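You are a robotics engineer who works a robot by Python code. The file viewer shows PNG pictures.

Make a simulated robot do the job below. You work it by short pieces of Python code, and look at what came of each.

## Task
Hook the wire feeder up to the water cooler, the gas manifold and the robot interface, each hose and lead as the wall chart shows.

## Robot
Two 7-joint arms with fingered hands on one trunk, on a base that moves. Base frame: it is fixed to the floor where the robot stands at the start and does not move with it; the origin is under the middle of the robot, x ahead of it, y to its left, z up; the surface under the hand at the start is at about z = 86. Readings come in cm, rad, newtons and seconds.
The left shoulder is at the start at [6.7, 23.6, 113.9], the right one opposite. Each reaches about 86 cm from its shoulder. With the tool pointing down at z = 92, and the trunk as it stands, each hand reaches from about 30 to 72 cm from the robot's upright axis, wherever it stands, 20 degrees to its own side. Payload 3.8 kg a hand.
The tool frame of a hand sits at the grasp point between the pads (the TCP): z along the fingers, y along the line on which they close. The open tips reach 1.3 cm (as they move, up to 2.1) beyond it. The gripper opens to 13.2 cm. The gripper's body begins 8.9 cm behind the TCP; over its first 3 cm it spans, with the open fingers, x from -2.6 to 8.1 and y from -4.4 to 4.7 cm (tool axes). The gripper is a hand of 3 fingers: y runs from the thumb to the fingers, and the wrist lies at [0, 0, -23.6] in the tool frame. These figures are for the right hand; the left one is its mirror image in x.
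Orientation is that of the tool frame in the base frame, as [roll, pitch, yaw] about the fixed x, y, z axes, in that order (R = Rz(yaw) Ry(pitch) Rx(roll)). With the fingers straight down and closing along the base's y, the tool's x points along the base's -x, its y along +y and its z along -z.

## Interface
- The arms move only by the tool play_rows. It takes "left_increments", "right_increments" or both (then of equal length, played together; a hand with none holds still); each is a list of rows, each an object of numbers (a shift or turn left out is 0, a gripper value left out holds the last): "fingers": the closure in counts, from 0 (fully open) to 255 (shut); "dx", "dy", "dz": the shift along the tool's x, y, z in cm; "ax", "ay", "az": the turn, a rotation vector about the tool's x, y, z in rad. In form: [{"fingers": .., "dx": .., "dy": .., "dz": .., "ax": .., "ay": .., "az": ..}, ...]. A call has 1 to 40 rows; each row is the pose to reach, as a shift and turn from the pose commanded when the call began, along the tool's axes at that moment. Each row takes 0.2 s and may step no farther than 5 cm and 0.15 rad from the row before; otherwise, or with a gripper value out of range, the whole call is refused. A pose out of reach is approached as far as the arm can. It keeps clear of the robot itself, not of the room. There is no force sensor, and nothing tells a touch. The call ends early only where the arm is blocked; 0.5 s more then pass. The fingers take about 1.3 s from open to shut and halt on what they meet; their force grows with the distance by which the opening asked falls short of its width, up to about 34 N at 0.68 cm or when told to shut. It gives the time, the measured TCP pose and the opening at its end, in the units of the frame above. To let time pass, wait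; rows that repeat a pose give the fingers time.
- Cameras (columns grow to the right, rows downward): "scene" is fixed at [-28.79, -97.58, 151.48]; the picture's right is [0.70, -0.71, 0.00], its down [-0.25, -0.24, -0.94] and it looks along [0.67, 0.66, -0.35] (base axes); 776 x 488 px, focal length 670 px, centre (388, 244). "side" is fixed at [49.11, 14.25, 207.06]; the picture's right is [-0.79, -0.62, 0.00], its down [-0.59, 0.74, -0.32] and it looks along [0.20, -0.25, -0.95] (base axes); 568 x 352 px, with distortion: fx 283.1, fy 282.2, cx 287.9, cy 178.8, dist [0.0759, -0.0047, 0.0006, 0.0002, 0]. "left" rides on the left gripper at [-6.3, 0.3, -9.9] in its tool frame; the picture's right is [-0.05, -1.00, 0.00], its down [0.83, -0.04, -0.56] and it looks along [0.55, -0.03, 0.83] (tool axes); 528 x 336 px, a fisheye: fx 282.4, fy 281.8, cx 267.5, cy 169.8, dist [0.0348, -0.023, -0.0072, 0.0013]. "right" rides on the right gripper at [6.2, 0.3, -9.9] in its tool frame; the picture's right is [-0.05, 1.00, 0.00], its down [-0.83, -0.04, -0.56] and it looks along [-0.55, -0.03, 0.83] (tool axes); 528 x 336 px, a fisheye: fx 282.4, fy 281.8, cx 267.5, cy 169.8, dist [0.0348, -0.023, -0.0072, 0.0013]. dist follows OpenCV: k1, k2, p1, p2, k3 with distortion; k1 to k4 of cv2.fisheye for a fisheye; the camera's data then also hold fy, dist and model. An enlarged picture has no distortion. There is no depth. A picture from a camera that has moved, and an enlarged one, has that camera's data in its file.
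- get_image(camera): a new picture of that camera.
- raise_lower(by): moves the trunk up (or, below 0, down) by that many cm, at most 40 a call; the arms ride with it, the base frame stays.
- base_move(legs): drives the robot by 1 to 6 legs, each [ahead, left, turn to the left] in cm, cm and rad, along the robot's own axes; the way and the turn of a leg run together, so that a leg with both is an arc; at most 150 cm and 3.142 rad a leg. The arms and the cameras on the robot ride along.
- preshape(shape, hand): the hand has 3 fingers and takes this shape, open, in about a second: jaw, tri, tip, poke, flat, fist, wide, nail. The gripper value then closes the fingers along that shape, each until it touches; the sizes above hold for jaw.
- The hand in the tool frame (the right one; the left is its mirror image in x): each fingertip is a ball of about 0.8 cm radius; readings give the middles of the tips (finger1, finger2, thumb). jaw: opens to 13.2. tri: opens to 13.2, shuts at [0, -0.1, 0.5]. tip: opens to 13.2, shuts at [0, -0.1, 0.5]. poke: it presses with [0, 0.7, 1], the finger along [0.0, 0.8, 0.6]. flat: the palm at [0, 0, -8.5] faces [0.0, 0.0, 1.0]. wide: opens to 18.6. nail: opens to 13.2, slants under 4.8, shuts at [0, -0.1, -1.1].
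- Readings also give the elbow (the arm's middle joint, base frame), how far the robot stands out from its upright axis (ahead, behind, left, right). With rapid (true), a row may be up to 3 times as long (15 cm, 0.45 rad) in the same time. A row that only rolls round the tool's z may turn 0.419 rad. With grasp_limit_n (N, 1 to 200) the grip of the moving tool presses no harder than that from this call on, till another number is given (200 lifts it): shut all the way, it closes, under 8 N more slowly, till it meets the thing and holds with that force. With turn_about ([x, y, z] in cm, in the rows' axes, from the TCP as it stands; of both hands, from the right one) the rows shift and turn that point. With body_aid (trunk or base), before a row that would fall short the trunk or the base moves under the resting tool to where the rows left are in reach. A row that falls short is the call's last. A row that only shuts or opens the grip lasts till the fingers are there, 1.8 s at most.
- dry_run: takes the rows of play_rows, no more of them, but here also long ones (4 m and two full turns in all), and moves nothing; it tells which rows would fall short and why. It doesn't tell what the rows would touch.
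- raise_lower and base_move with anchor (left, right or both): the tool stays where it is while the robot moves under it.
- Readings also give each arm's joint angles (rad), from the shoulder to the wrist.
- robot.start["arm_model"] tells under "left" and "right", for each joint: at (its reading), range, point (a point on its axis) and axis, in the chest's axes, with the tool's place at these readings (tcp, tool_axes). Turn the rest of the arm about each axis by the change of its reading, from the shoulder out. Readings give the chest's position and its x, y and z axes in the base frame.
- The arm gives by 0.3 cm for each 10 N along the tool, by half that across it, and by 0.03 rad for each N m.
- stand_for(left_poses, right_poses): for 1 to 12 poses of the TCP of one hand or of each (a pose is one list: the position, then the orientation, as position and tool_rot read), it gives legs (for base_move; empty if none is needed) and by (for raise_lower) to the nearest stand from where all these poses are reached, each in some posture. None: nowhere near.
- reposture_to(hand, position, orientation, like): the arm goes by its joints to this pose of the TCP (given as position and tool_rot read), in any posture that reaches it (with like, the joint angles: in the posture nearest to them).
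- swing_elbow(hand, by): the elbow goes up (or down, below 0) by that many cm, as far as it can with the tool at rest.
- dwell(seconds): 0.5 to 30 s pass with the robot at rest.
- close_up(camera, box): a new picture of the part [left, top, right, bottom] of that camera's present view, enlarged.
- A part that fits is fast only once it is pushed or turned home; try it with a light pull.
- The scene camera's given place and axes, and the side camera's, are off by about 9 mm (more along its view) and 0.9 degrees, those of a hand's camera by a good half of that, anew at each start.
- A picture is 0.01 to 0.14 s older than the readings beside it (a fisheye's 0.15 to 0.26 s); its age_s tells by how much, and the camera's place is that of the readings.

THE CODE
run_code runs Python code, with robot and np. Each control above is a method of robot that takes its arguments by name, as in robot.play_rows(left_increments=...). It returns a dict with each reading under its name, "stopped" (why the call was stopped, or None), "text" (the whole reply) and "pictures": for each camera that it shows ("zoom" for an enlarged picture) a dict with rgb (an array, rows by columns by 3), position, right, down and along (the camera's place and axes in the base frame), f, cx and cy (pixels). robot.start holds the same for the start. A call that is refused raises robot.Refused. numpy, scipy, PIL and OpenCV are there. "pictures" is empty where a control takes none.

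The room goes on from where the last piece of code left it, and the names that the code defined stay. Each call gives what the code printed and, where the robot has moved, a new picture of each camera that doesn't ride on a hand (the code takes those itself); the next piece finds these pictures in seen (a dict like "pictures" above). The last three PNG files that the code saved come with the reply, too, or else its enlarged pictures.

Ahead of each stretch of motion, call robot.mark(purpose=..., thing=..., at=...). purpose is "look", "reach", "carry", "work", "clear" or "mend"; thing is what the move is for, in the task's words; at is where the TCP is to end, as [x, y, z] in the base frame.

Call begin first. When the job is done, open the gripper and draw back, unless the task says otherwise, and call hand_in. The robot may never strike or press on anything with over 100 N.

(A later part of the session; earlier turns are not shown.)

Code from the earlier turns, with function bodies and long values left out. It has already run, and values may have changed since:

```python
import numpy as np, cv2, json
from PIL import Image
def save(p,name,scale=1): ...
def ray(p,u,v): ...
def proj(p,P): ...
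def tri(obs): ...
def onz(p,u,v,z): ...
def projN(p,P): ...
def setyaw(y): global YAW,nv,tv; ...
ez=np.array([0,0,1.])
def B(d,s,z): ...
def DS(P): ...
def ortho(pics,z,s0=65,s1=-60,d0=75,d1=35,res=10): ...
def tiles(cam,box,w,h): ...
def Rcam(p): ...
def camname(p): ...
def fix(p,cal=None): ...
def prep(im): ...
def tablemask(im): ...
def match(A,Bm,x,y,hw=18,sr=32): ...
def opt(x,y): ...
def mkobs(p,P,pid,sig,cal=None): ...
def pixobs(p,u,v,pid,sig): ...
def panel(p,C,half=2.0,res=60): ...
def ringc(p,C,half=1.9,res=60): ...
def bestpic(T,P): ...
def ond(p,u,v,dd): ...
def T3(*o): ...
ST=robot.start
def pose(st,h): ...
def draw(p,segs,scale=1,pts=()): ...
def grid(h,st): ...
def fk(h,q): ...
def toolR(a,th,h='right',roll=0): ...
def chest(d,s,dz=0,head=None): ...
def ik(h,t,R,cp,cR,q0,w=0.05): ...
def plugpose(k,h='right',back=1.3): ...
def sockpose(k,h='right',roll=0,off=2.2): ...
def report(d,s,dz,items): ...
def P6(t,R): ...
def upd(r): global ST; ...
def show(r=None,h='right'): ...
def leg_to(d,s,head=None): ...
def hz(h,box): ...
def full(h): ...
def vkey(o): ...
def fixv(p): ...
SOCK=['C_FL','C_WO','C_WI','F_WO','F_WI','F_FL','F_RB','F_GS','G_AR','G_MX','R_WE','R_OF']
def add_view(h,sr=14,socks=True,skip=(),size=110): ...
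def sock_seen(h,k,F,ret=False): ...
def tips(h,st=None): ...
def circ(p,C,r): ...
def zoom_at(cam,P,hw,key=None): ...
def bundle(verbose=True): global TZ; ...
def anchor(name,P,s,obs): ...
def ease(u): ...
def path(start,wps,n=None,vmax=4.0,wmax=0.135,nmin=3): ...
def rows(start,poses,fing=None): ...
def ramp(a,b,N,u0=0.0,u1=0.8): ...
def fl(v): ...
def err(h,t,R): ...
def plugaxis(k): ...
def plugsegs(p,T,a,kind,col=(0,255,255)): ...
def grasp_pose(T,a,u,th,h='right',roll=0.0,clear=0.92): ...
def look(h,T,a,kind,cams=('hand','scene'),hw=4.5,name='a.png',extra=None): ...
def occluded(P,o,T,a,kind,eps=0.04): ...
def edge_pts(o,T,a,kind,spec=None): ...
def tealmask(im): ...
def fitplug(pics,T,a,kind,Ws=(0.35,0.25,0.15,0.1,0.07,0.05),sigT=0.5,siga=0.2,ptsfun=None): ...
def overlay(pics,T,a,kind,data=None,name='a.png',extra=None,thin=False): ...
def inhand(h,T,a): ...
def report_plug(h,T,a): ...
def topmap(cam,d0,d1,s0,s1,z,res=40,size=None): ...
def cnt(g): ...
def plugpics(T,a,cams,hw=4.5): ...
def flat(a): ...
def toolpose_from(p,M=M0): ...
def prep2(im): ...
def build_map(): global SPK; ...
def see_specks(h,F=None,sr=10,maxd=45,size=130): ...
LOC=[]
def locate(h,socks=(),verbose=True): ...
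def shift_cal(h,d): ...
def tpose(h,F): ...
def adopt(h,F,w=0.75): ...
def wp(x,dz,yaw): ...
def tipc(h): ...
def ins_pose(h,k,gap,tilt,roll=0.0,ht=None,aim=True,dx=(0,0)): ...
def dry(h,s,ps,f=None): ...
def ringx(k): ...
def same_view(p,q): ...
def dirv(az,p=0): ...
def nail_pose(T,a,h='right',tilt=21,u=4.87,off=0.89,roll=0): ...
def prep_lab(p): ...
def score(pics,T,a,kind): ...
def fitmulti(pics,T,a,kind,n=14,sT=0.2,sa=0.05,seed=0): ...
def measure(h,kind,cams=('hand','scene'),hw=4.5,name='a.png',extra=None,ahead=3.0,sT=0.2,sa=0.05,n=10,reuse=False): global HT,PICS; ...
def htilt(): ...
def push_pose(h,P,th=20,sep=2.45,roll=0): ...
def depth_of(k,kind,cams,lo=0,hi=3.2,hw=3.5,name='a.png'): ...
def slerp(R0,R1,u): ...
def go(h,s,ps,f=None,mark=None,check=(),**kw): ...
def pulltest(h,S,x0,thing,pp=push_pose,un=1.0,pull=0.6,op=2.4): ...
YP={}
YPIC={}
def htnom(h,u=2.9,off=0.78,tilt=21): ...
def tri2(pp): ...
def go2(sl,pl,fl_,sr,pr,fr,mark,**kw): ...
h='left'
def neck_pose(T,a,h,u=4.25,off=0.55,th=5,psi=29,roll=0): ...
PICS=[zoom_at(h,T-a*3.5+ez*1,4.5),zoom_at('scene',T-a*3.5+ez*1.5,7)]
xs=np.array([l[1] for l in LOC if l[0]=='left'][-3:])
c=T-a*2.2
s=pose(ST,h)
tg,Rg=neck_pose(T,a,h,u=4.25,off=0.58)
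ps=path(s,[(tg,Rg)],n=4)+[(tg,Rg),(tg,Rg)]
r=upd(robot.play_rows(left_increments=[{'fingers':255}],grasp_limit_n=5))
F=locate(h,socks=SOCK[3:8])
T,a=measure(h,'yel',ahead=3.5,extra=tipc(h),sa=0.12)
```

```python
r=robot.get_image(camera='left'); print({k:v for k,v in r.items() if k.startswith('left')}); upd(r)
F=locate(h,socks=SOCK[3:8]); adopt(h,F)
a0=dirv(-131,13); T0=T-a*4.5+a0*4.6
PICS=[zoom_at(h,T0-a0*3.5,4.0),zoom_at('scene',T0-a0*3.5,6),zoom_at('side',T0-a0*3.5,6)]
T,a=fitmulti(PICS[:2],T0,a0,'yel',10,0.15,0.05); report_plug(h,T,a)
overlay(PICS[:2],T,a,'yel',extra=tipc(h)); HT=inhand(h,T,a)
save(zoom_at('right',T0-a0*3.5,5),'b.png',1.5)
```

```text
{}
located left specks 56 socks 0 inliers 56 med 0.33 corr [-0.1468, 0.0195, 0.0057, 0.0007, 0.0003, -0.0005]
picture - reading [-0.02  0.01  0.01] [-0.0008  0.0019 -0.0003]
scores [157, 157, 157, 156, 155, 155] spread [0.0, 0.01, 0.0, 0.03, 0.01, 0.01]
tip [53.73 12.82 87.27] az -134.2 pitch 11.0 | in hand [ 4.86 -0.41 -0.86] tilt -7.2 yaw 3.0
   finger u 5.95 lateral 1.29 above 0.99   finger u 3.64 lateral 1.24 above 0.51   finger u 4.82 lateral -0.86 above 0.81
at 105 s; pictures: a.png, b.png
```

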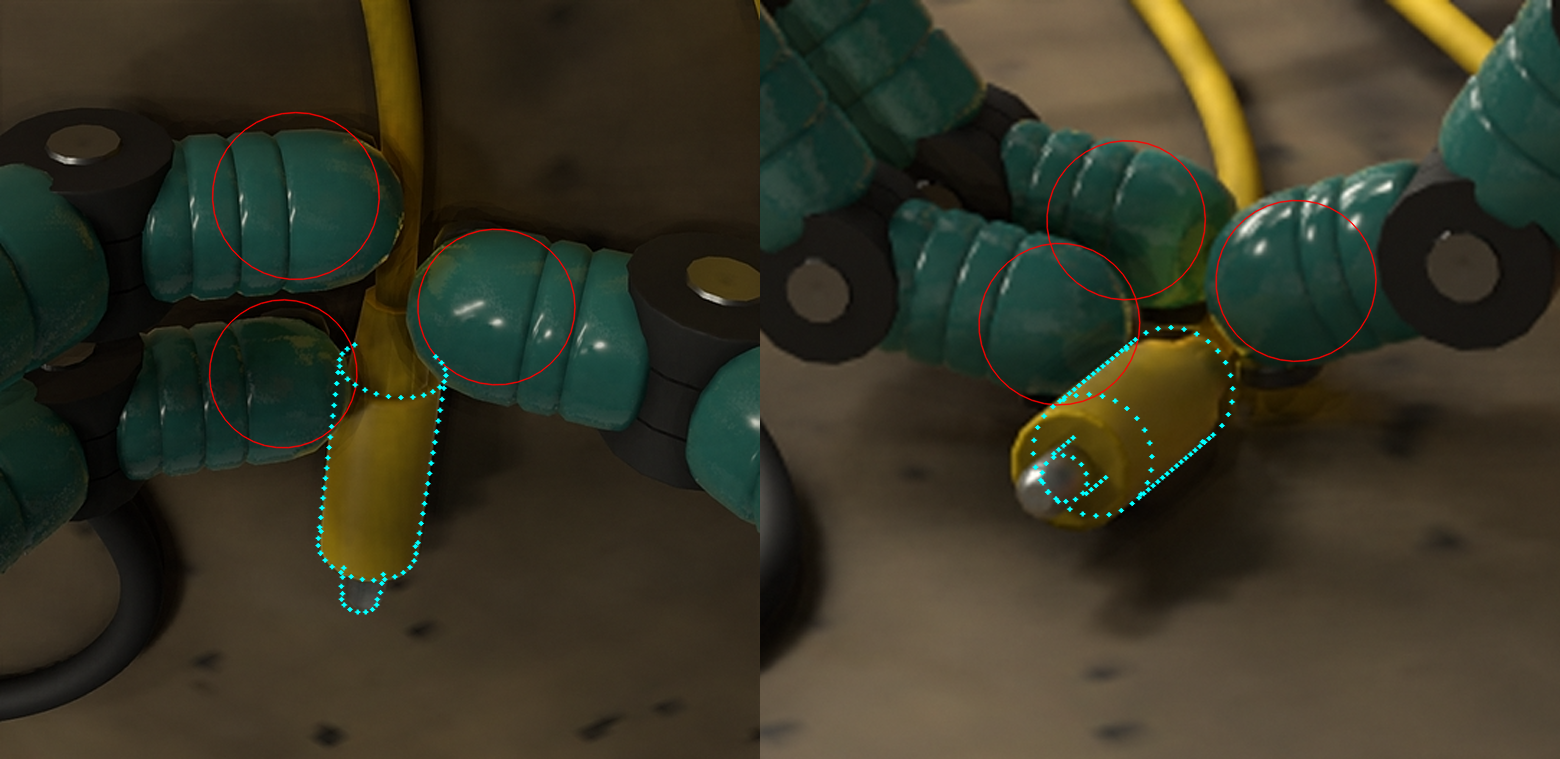

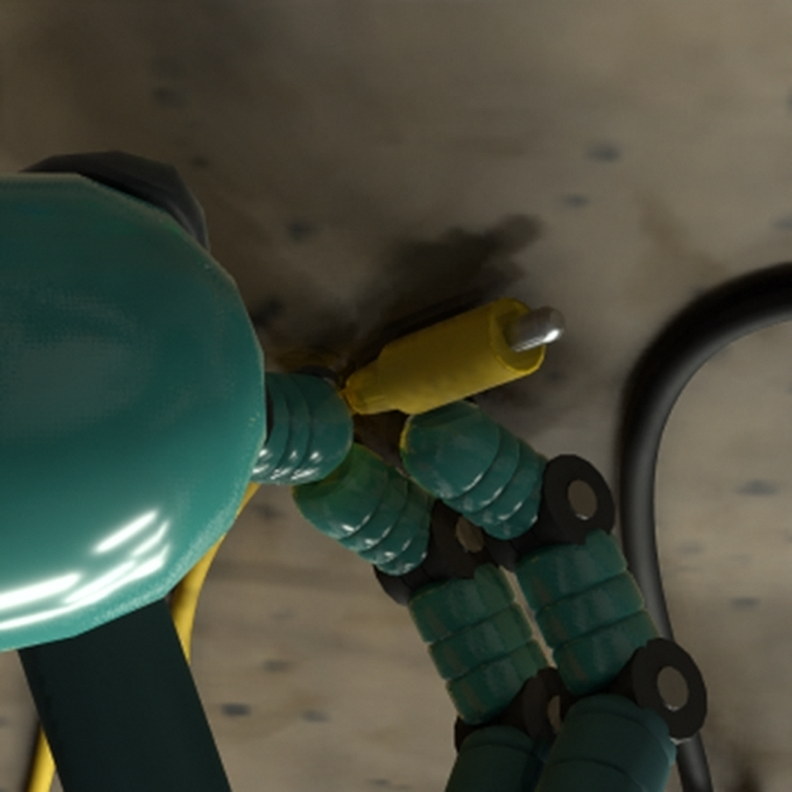

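```python
s=pose(ST,h)
ps=[(s[0]+ez*z,s[1]) for z in (0.5,1.3,2.1,2.6)]
r=go(h,s,ps,None,mark=('carry','yellow lead, first plug, to water cooler FLOW'))
```

```text
t=106.4 left stopped: None DS [56.74 16.66 88.42] gap 0.0 q [ 1.85  0.33 -1.27  1.28 -1.61  1.49  0.62] elbow [ 47.  47. 112.] tips [[-1.12, 0.25, -1.04], [1.16, 0.46, -1.07], [-0.04, -1.05, -1.23]]
([0.16, -0.02, -0.24], [-0.0016, 0.0027, -0.0011])
at 106 s; pictures: scene, side
```

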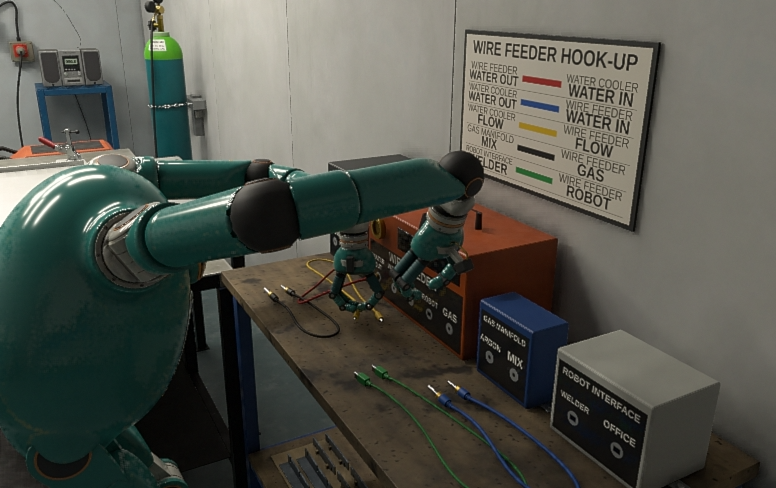

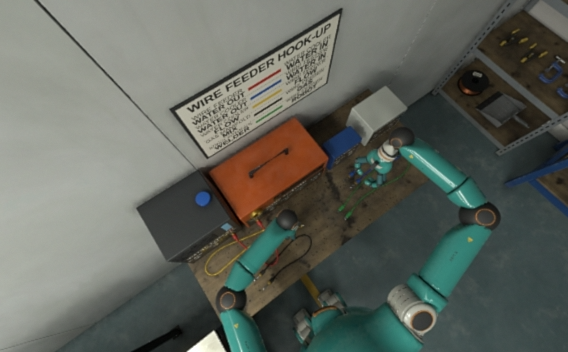

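```python
F=locate(h,socks=SOCK[3:8]); adopt(h,F); Fr=locate('right')
def meas3(h,kind,cams,sT=0.2,sa=0.08,n=10,ahead=3.0,extra=None,show_=(0,1)):
    global HT,PICS
    t,R=pose(ST,h); T,a=t+R@HT[0],R@HT[1]
    PICS=[zoom_at(c,T-a*ahead,6 if c in('scene','side') else 4.2) for c in cams]
    T,a=fitmulti(PICS,T,a,kind,n,sT,sa); report_plug(h,T,a); overlay(PICS,T,a,kind,name='a.png',extra=extra)
    im=Image.open('a.png')
    if im.width>1690: im.resize((1690,im.height*1690//im.width),Image.LANCZOS).save('a.png')
    HT=inhand(h,T,a); return T,a
T,a=meas3(h,'yel',['left','scene','right'],extra=tipc(h))
```

```text
located left specks 56 socks 0 inliers 56 med 0.41 corr [0.0059, -0.1505, 0.2332, -0.0003, -0.0003, -0.0015]
picture - reading [-0.03  0.06 -0.12] [-0.0004  0.0008  0.0002]
located right specks 77 socks 0 inliers 67 med 0.91 corr [-0.0768, 0.0075, -0.1174, -0.0027, -0.0004, 0.0013]
scores [289, 287, 285, 281, 280, 240] spread [0.0, 0.0, 0.04, 0.05, 0.04, 0.28]
tip [54.18 12.31 89.12] az -124.5 pitch 4.9 | in hand [ 5.04 -0.98 -0.37] tilt -0.5 yaw -6.4
   finger u 6.25 lateral 0.53 above 0.72   finger u 4.00 lateral 0.99 above 0.73   finger u 5.03 lateral -0.63 above 0.90
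at 106 s; pictures: a.png
```

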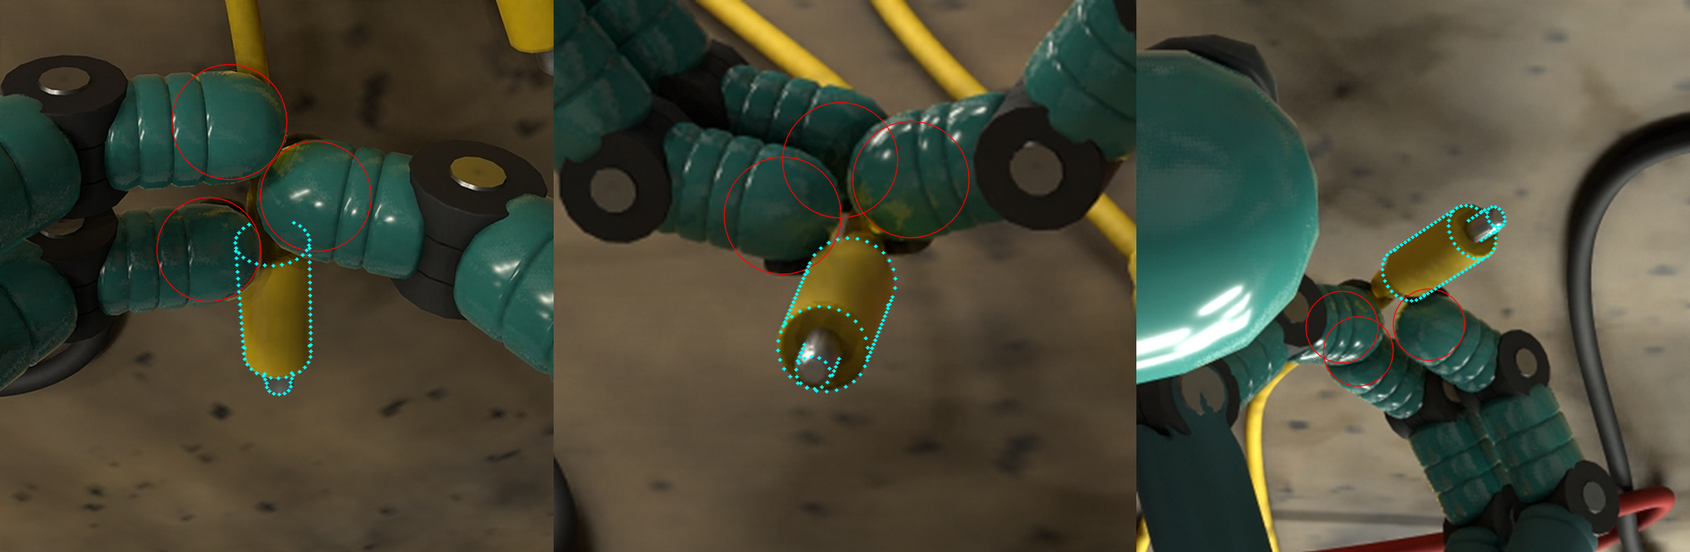

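```python
s=pose(ST,h)
pre=ins_pose(h,'C_FL',1.2,np.radians(3))
wps=[(B(55,16,93.5),slerp(s[1],pre[1],0.25)),(B(54.5,20,98.5),slerp(s[1],pre[1],0.55)),(B(56,31,99.5),slerp(s[1],pre[1],0.85))]
ps=path(s,wps,vmax=2.6,wmax=0.135)
print(len(ps))
r=go(h,s,ps,None,mark=('carry','yellow lead, first plug, to water cooler FLOW',pre[0]),check=[pre,ins_pose(h,'C_FL',-1.8,np.radians(3))])
```

```text
19
t=110.5 left stopped: None DS [56.18 30.83 99.55] gap 0.0 q [ 1.94  0.77 -1.19  1.7  -1.46  1.66  2.49] elbow [ 46.  60. 120.] tips [[-1.13, 0.19, -1.2], [1.25, 0.2, -1.16], [0.0, -0.79, -1.32]]
([0.18, -0.17, 0.05], [0.0051, 0.0082, -0.0017])
at 111 s; pictures: scene, side
```

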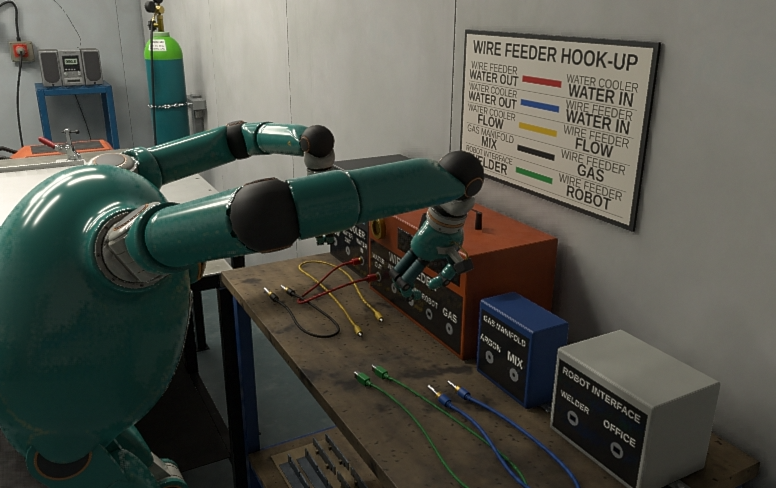

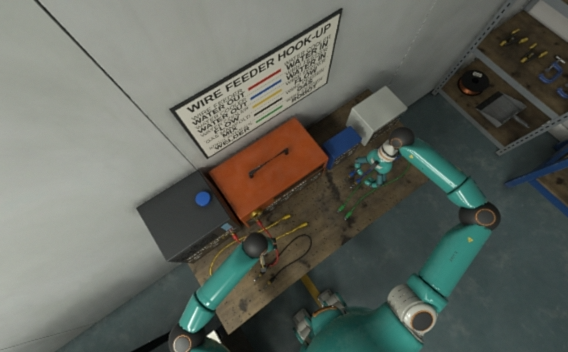

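```python
t,R=pose(ST,h)
save(zoom_at('scene',t-ez*5,17),'b.png',1.5); save(robot.get_image(camera='left')['pictures']['left'],'c.png',2)
```

```text
at 111 s; pictures: b.png, c.png
```

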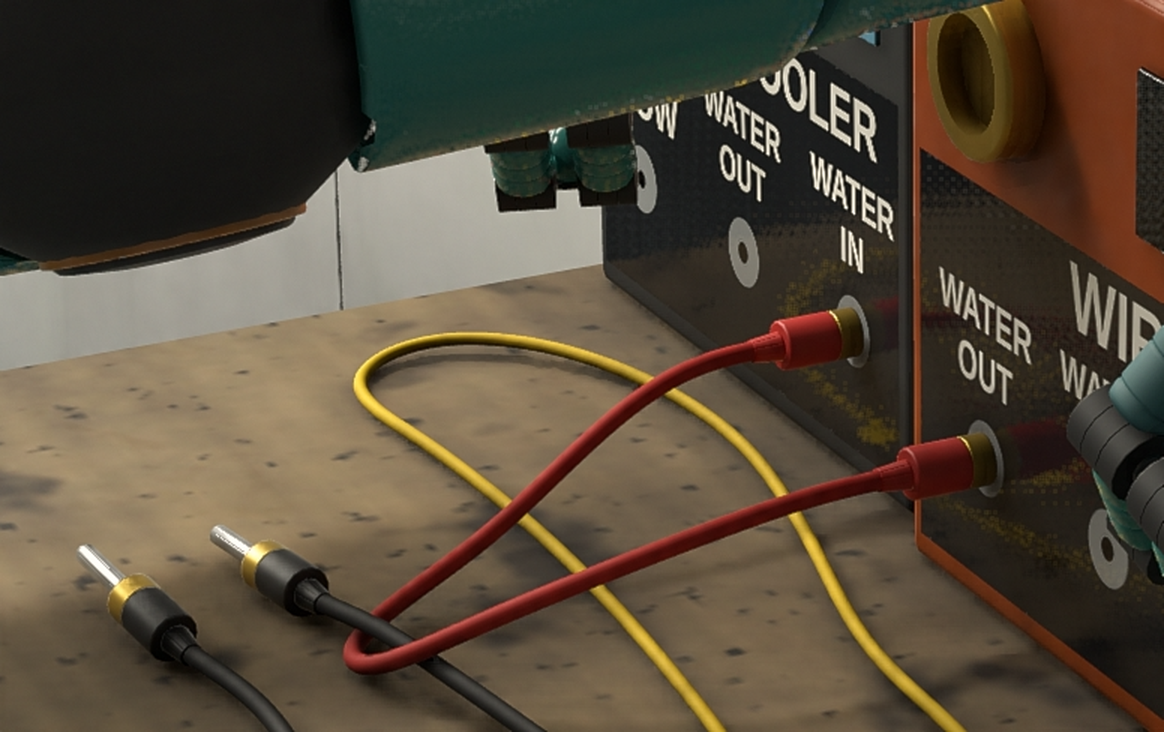

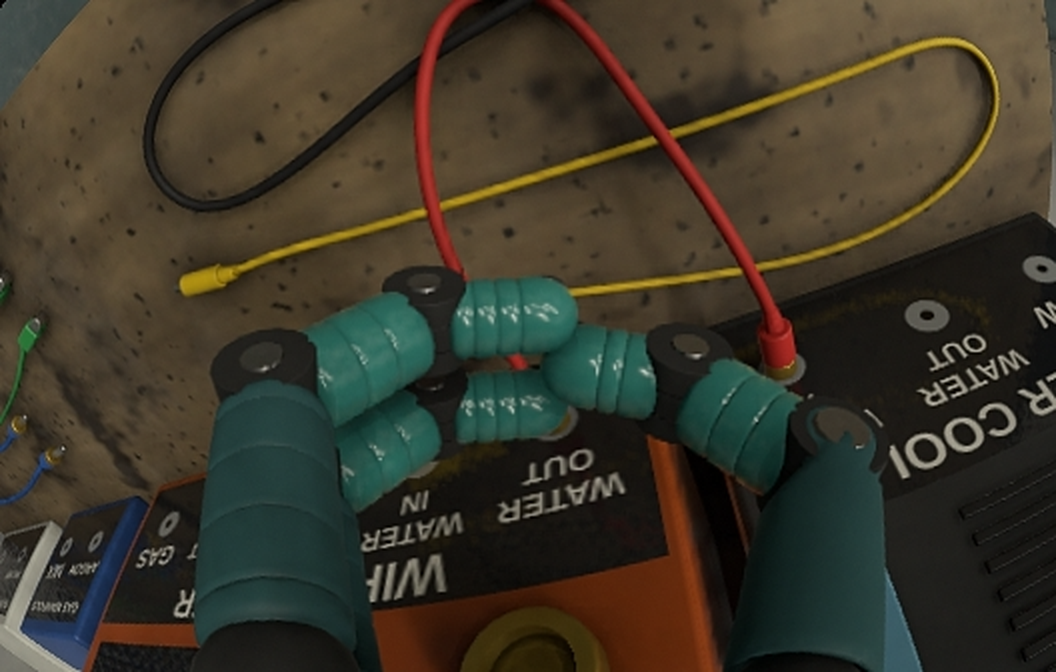

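```python
im=topmap('side',72,36,60,-56,86.5,res=14); save(im,'b.png')
im=topmap('scene',72,36,60,-56,86.5,res=14); save(im,'a.png')
import os
fs=sorted(os.listdir('.'),key=lambda f:os.path.getmtime(f)); print(len(fs),os.getcwd()); print([f for f in fs if 'zoom' not in f][:400])
```

```text
16 /workdir/runs/start0
['now.json', 'printed.txt', 's.png', 't.png', 'r.png', 'l.png', 'y1.png', 'y2.png', 'c.png', '.new', '.shown', '.mark', 'b.png', 'pics', '.link', 'a.png']
at 111 s; pictures: b.png, a.png
```

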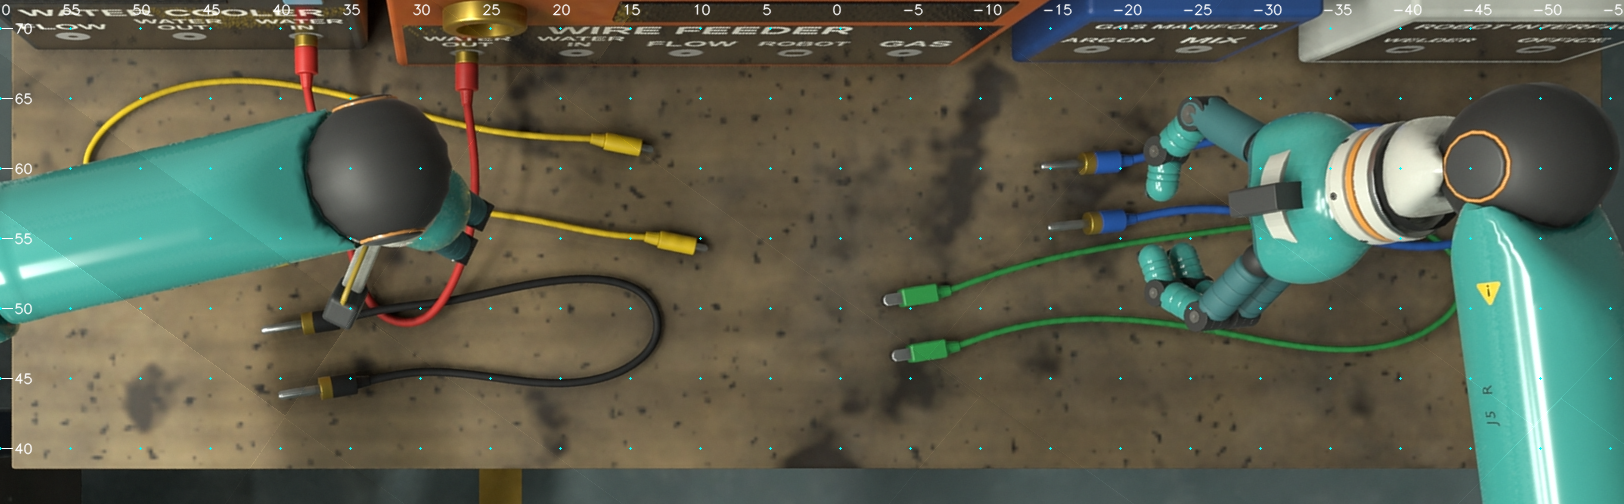

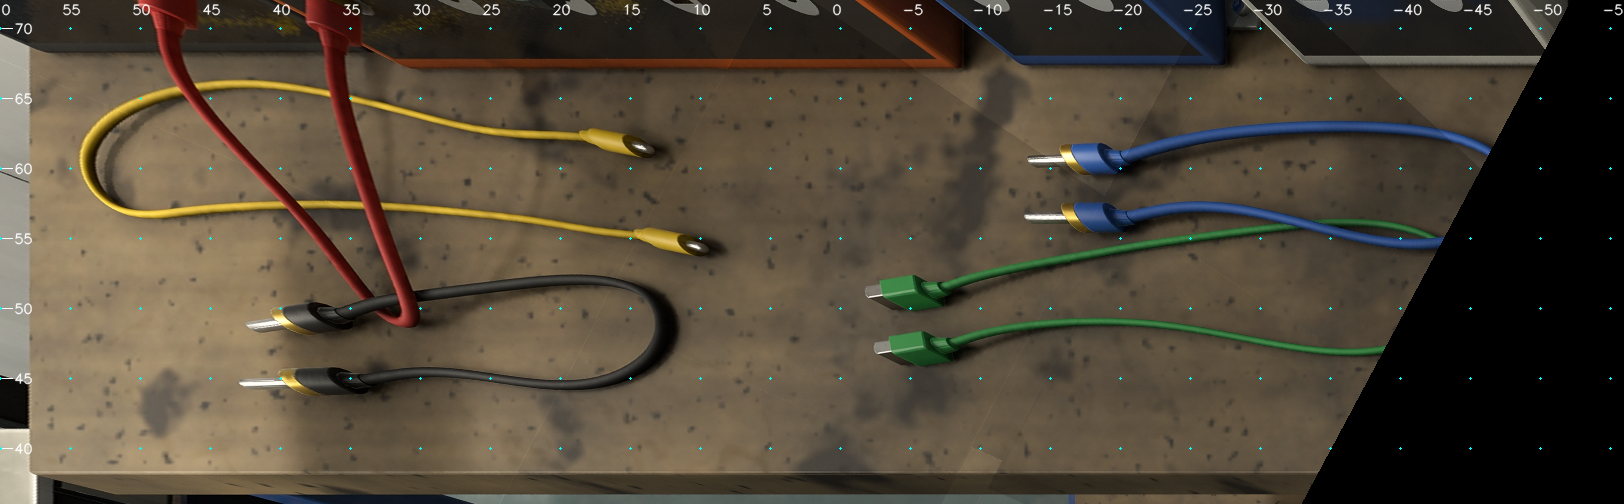

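```python
T0=B(54.4,9.4,86.62); a0=dirv(-100,0); pics=[zoom_at('scene',T0-a0*2,5),zoom_at('side',T0-a0*2,7)]; YPIC['y1']=pics
T,a=fitmulti(pics,T0,a0,'yel',8,0.15,0.04); YP['y1']=(T,a); v=DS(a); print(DS(T).round(2),np.degrees(np.arctan2(v[1],v[0])).round(1),np.degrees(np.arcsin(v[2])).round(1))
c=T-a*2.2; a=flat(a); T=c+a*2.2
HG=dict(tilt=4,u=2.95,off=0.6)
tg,Rg=nail_pose(T,a,h,**HG); s=pose(ST,h); hv=(tg+ez*1.8,Rg)
ps=path(s,[(B(55.3,18,95.5),slerp(s[1],Rg,0.75)),(tg+ez*4+tv*0.5,Rg),hv],vmax=3.5,wmax=0.14)
print(len(ps))
r=go(h,s,ps,ramp(250,cnt(1.95),len(ps),0,0.5),mark=('mend','yellow lead, first plug: pick it up again'),grasp_limit_n=25,check=[(tg,Rg)])
```

```text
scores [222, 222, 222, 222, 222, 222] spread [0.0, 0.0, 0.0, 0.0, 0.0, 0.0]
[54.23  9.52 86.62] -101.7 1.1
14
t=113.7 left stopped: None DS [54.48 12.37 88.1 ] gap 1.81 q [ 1.89  0.21 -1.29  1.19 -1.6   1.48  1.17] elbow [ 46.  43. 112.] tips [[-1.19, 1.83, -0.98], [1.17, 1.78, -0.96], [-0.07, -1.88, -1.21]]
([-0.25, 0.03, 0.25], [-0.0052, 0.0005, -0.0033])
at 114 s; pictures: scene, side, 1091_zoom.png, 1092_zoom.png
```

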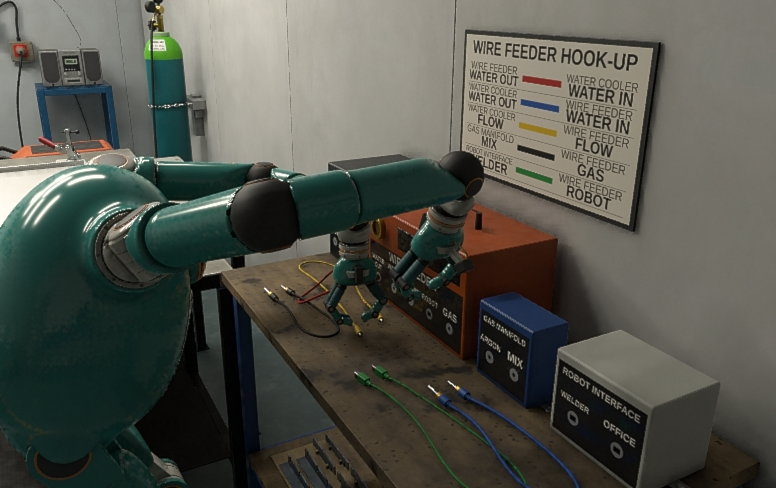

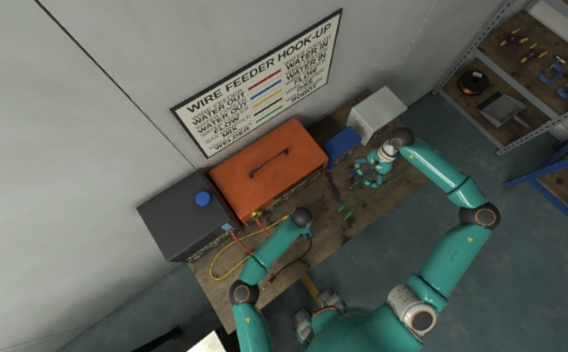

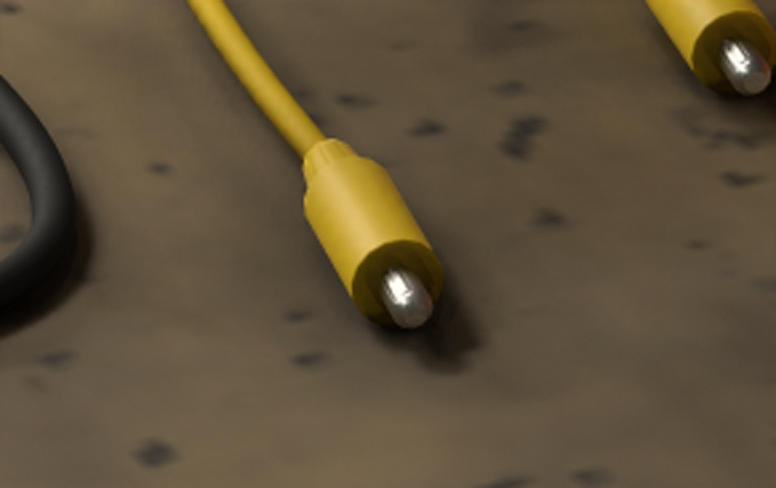

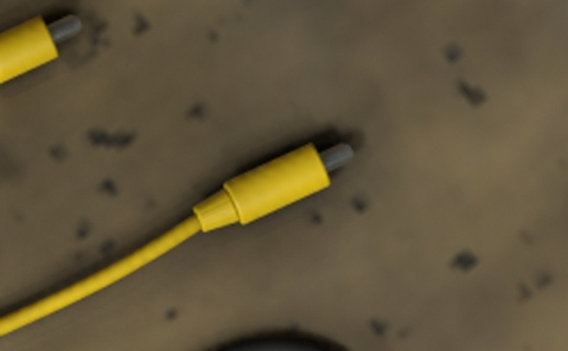

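```python
F=locate(h,socks=SOCK[3:8]); adopt(h,F); Fr=locate('right')
HT=inhand(h,T,a)
T,a=meas3(h,'yel',['left','scene','right'],extra=tipc(h),sT=0.08,sa=0.02,n=4)
```

```text
located left specks 74 socks 1 inliers 73 med 0.57 corr [-0.0401, -0.0396, -0.0178, -0.0007, 0.0008, 0.0003]
picture - reading [0.03 0.06 0.16] [-0.0003 -0.0009 -0.0002]
located right specks 76 socks 0 inliers 65 med 0.95 corr [-0.0684, 0.0058, -0.1164, -0.0029, -0.0003, 0.0014]
scores [329, 328, 327, 327, 327] spread [0.0, 0.01, 0.01, 0.01, 0.01]
tip [54.25  9.55 86.61] az -101.3 pitch 0.8 | in hand [ 2.73 -0.35  1.82] tilt 3.5 yaw -0.5
   finger u 4.10 lateral 2.14 above 2.55   finger u 1.75 lateral 2.11 above 2.67   finger u 2.97 lateral -1.56 above 2.85
at 114 s; pictures: a.png
```

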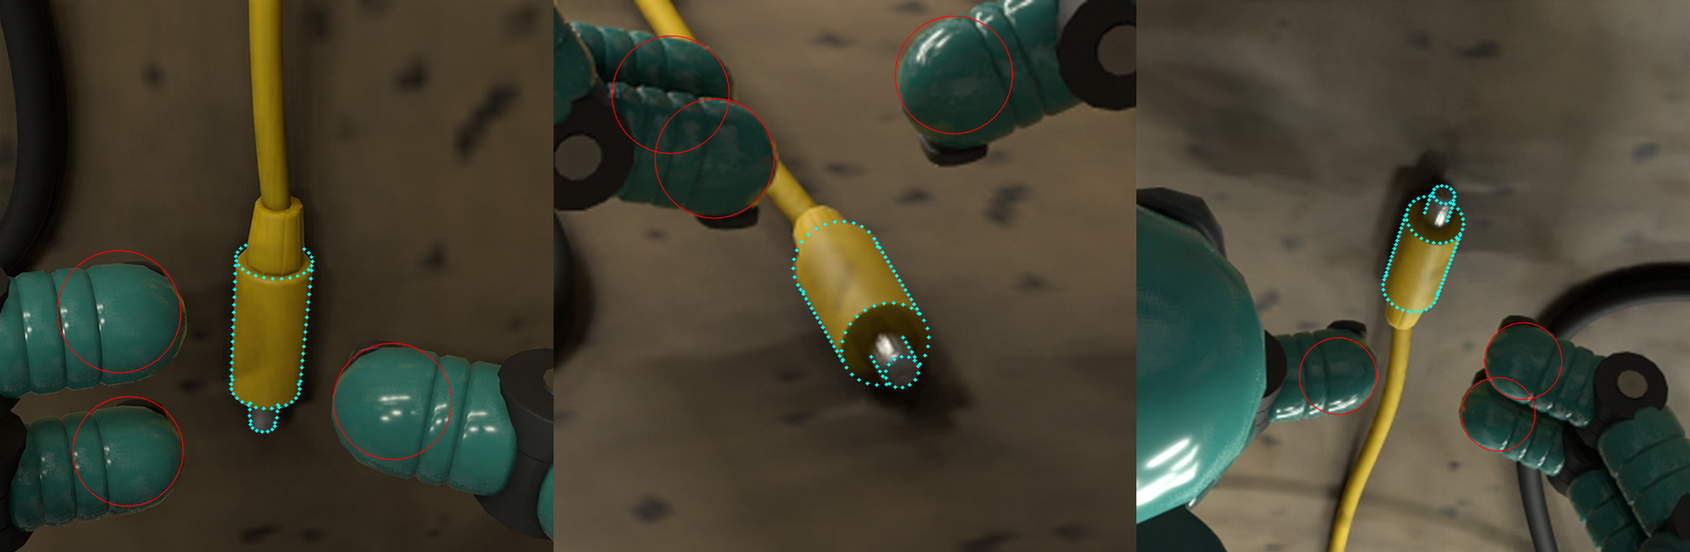

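```python
c=T-a*2.2; a=flat(a); T=c+a*2.2; print(DS(c))
s=pose(ST,h); HG=dict(tilt=4,u=3.0,off=0.58); tg,Rg=nail_pose(T,a,h,**HG)
ps=path(s,[(tg,Rg)],n=4)+[(tg,Rg),(tg,Rg)]
r=go(h,s,ps,[None]*5+[255],mark=('reach','yellow lead, first plug'),grasp_limit_n=4)
HT=inhand(h,T,a)
```

```text
[54.68577846 11.70610647 86.57487274]
t=115.9 left stopped: None DS [54.88 12.47 86.02] gap 0.72 q [ 1.86  0.19 -1.32  1.17 -1.62  1.45  1.16] elbow [ 46.  42. 112.] tips [[-1.17, 1.0, -1.12], [1.2, 1.12, -1.11], [0.01, -1.26, -1.19]]
([0.13, 0.04, -0.01], [0.0019, -0.005, -0.001])
at 116 s; pictures: scene, side
```

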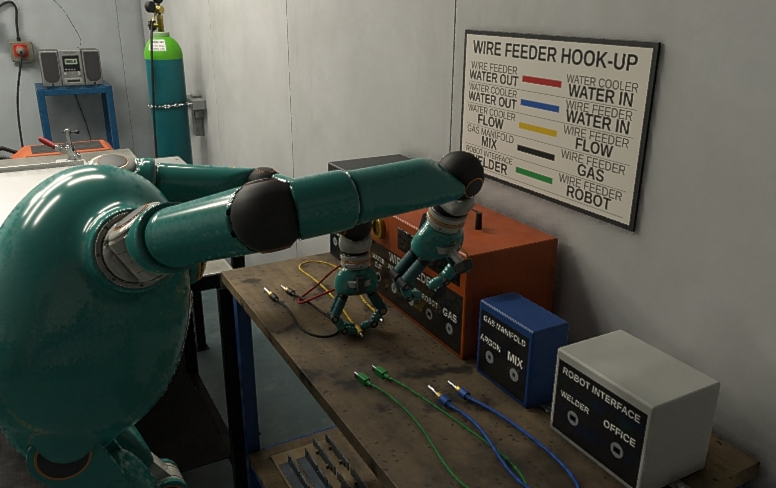

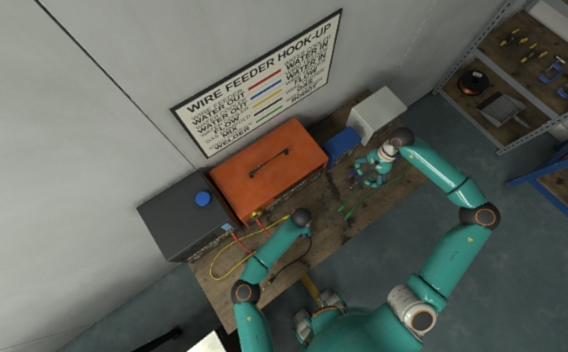

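```python
F=locate(h,socks=SOCK[3:8]); adopt(h,F); Fr=locate('right')
T,a=meas3(h,'yel',['left','scene','right'],extra=tipc(h),sT=0.15,sa=0.06,n=8)
```

```text
located left specks 49 socks 1 inliers 50 med 0.46 corr [-0.0897, 0.0289, 0.0332, 0.0001, -0.0012, 0.0013]
picture - reading [-0.07  0.02 -0.04] [0.0005 0.0004 0.0003]
located right specks 79 socks 0 inliers 68 med 0.99 corr [-0.0254, 0.0087, -0.1165, -0.0034, -0.001, 0.0009]
scores [259, 258, 257, 257, 257, 256] spread [0.0, 0.01, 0.01, 0.01, 0.01, 0.01]
tip [54.43  9.5  86.61] az -99.9 pitch 1.2 | in hand [ 3.04 -0.21 -0.42] tilt 2.7 yaw -1.5
   finger u 4.26 lateral 1.10 above 0.50   finger u 1.90 lateral 1.28 above 0.60   finger u 3.03 lateral -1.13 above 0.63
at 116 s; pictures: a.png
```

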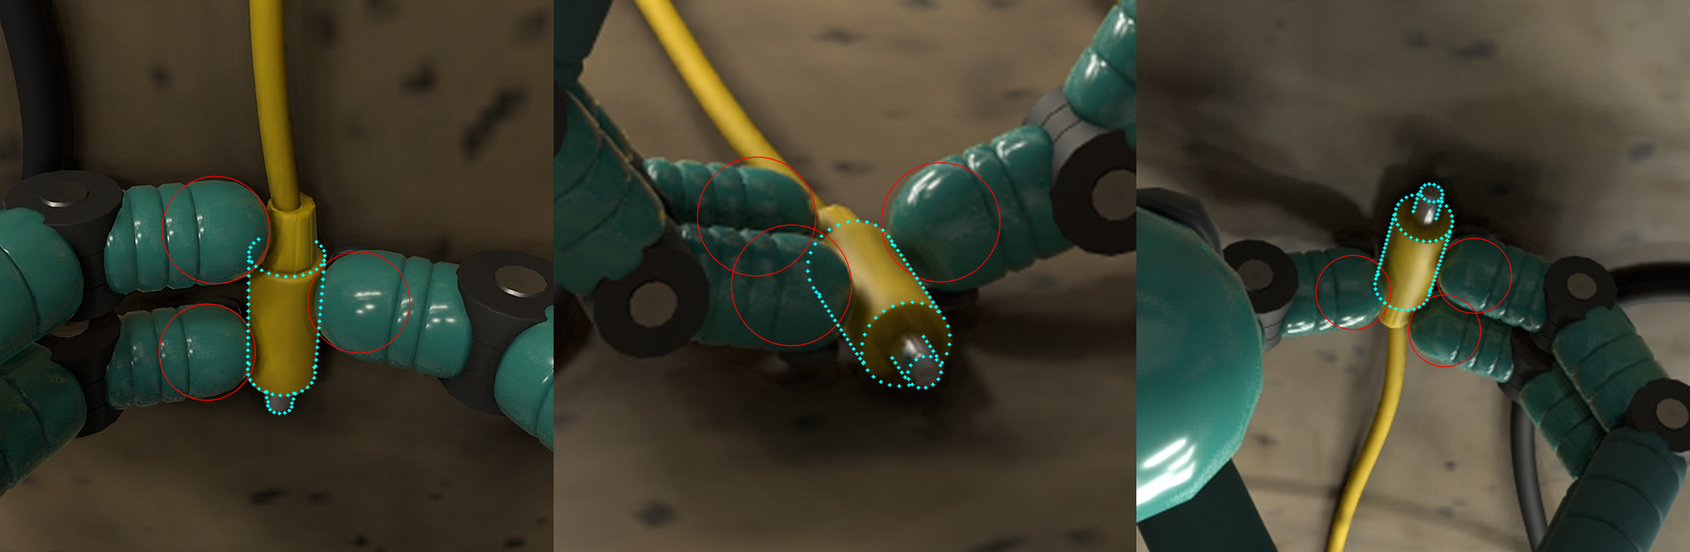

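```python
s=pose(ST,h)
ps=[(s[0]+ez*z,s[1]) for z in (0.5,1.0,1.3)]
r=go(h,s,ps,None,mark=('carry','yellow lead, first plug, to water cooler FLOW'))
import time
def look3(h,kind,cams,socks=SOCK,**kw):
    F=locate(h,socks=socks,verbose=False); adopt(h,F)
    for c in cams:
        if c in('left','right') and c!=h: locate(c,verbose=False)
    return meas3(h,kind,cams,**kw)
```

```text
t=116.8 left stopped: None DS [54.89 12.43 87.14] gap 0.7 q [ 1.88  0.2  -1.3   1.18 -1.61  1.47  1.17] elbow [ 46.  42. 112.] tips [[-1.17, 1.0, -1.12], [1.2, 1.12, -1.11], [0.01, -1.26, -1.19]]
([0.07, -0.05, -0.15], [-0.0004, -0.002, 0.0001])
at 117 s; pictures: scene, side
```

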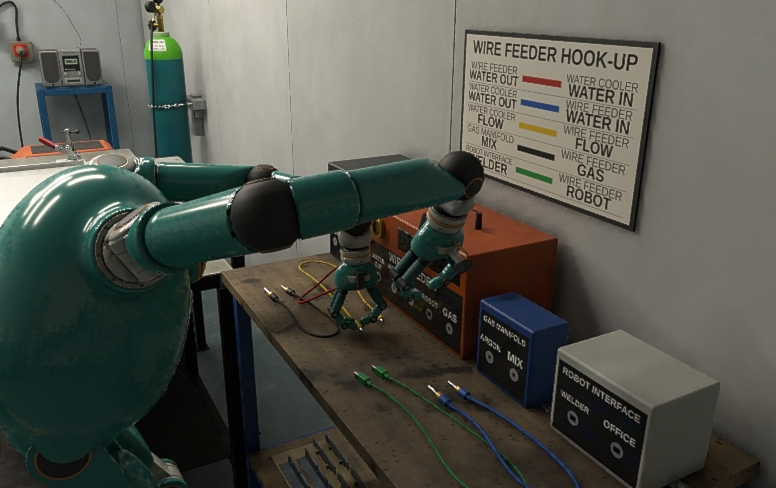

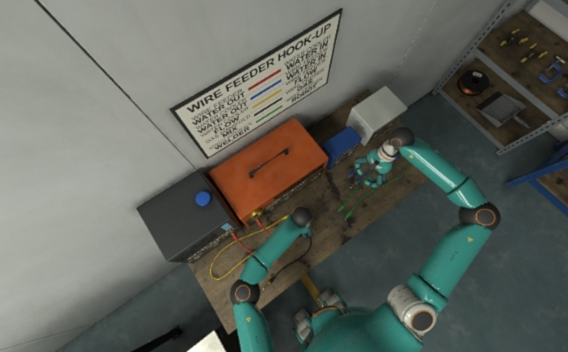

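```python
T,a=look3(h,'yel',['left','scene','right'],extra=tipc(h),sT=0.15,sa=0.08,n=8)
```

```text
picture - reading [-0.05  0.06 -0.23] [0.0014 0.0033 0.0002]
scores [242, 240, 240, 240, 240, 240] spread [0.0, 0.02, 0.02, 0.02, 0.02, 0.02]
tip [54.48  9.6  87.7 ] az -99.0 pitch 1.3 | in hand [ 2.94 -0.21 -0.53] tilt 2.5 yaw -2.4
   finger u 4.18 lateral 1.04 above 0.40   finger u 1.82 lateral 1.25 above 0.50   finger u 2.91 lateral -1.17 above 0.53
at 117 s; pictures: a.png
```

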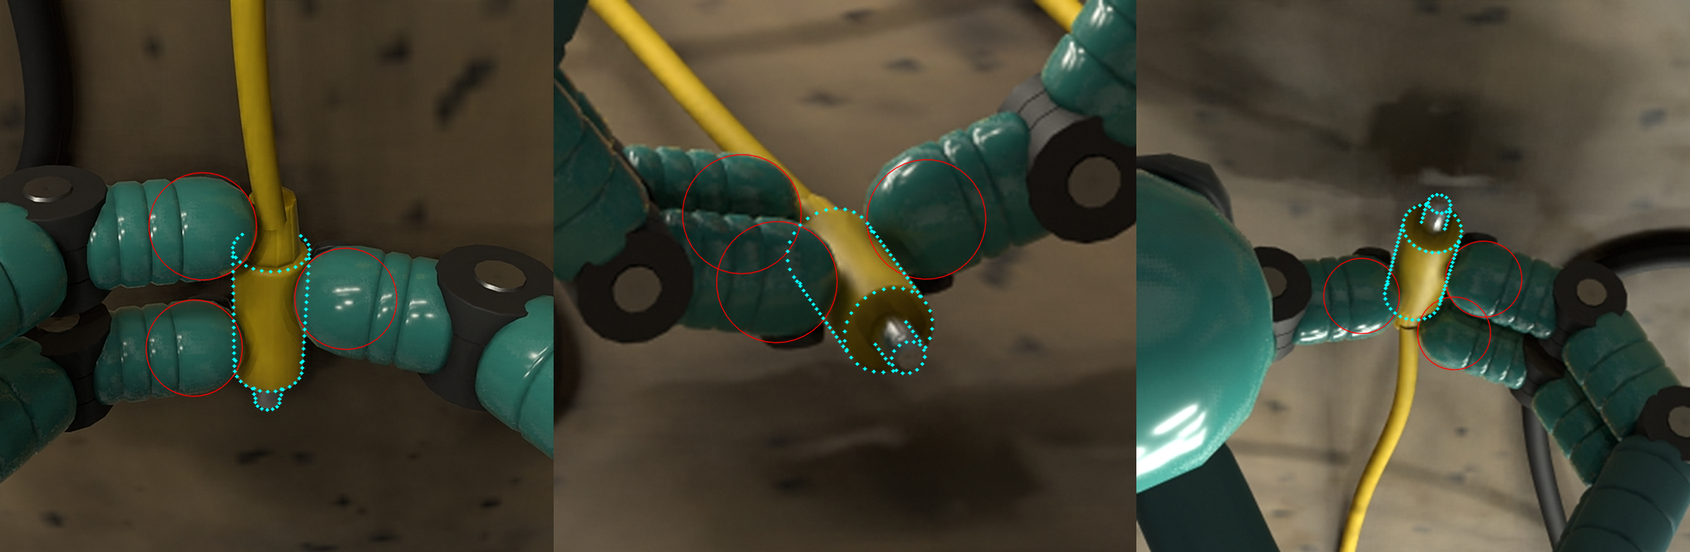

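```python
s=pose(ST,h); s=(s[0]+ez*0.15,s[1]); th=np.radians(4)
wps=[(B(55,8.5,87.6),toolR(dirv(-85,0),th,h)),(B(56.5,6.3,87.9),toolR(dirv(-50,0),th,h)),(B(59.5,7.0,88.6),toolR(dirv(0,0),th,h))]
ps=path(s,wps,vmax=2.0,wmax=0.14); ps+=[ps[-1]]
print(len(ps))
r=go(h,s,ps,None,mark=('carry','yellow lead, first plug, to water cooler FLOW',pre[0]))
```

```text
18
t=120.5 left stopped: None DS [59.5   7.08 88.72] gap 0.6 q [ 2.03 -0.18 -1.3   0.43 -1.61  1.5   2.6 ] elbow [ 40.  31. 113.] tips [[-1.21, 0.84, -1.13], [1.2, 1.1, -1.0], [0.01, -1.26, -1.19]]
([0.0, 0.08, 0.12], [-0.0006, 0.0108, -0.002])
at 121 s; pictures: scene, side
```

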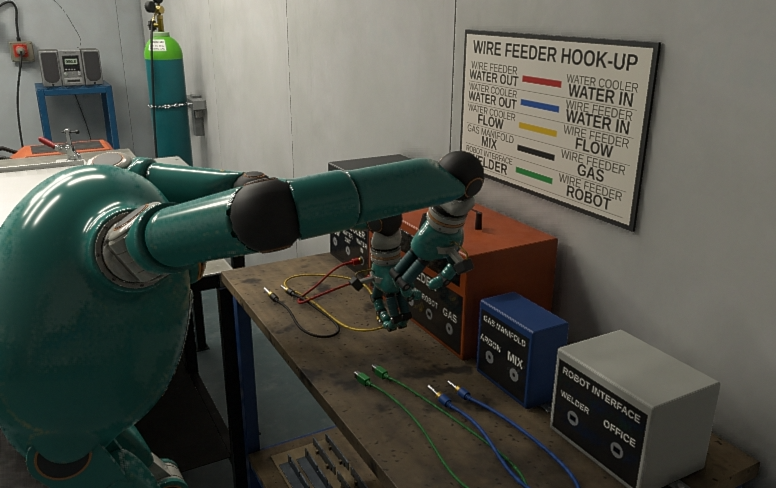

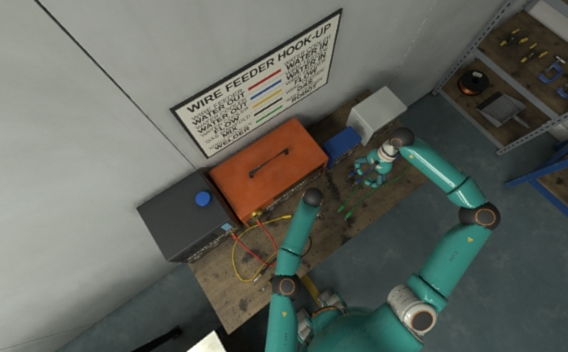

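```python
T,a=look3(h,'yel',['left','right'],extra=tipc(h),sT=0.15,sa=0.1,n=8)
im=topmap('side',72,40,60,-4,86.5,res=24); save(im,'b.png')
```

```text
picture - reading [-0.05 -0.23 -0.03] [-0.0006 -0.0007  0.0026]
scores [83, 83, 82, 80, 80, 80] spread [0.0, 0.01, 0.02, 0.09, 0.08, 0.09]
tip [62.13  6.97 89.48] az 0.8 pitch -0.6 | in hand [ 2.71 -0.06 -0.63] tilt 4.0 yaw -0.9
   finger u 3.96 lateral 0.84 above 0.23   finger u 1.55 lateral 1.14 above 0.27   finger u 2.72 lateral -1.24 above 0.38
at 121 s; pictures: a.png, b.png
```

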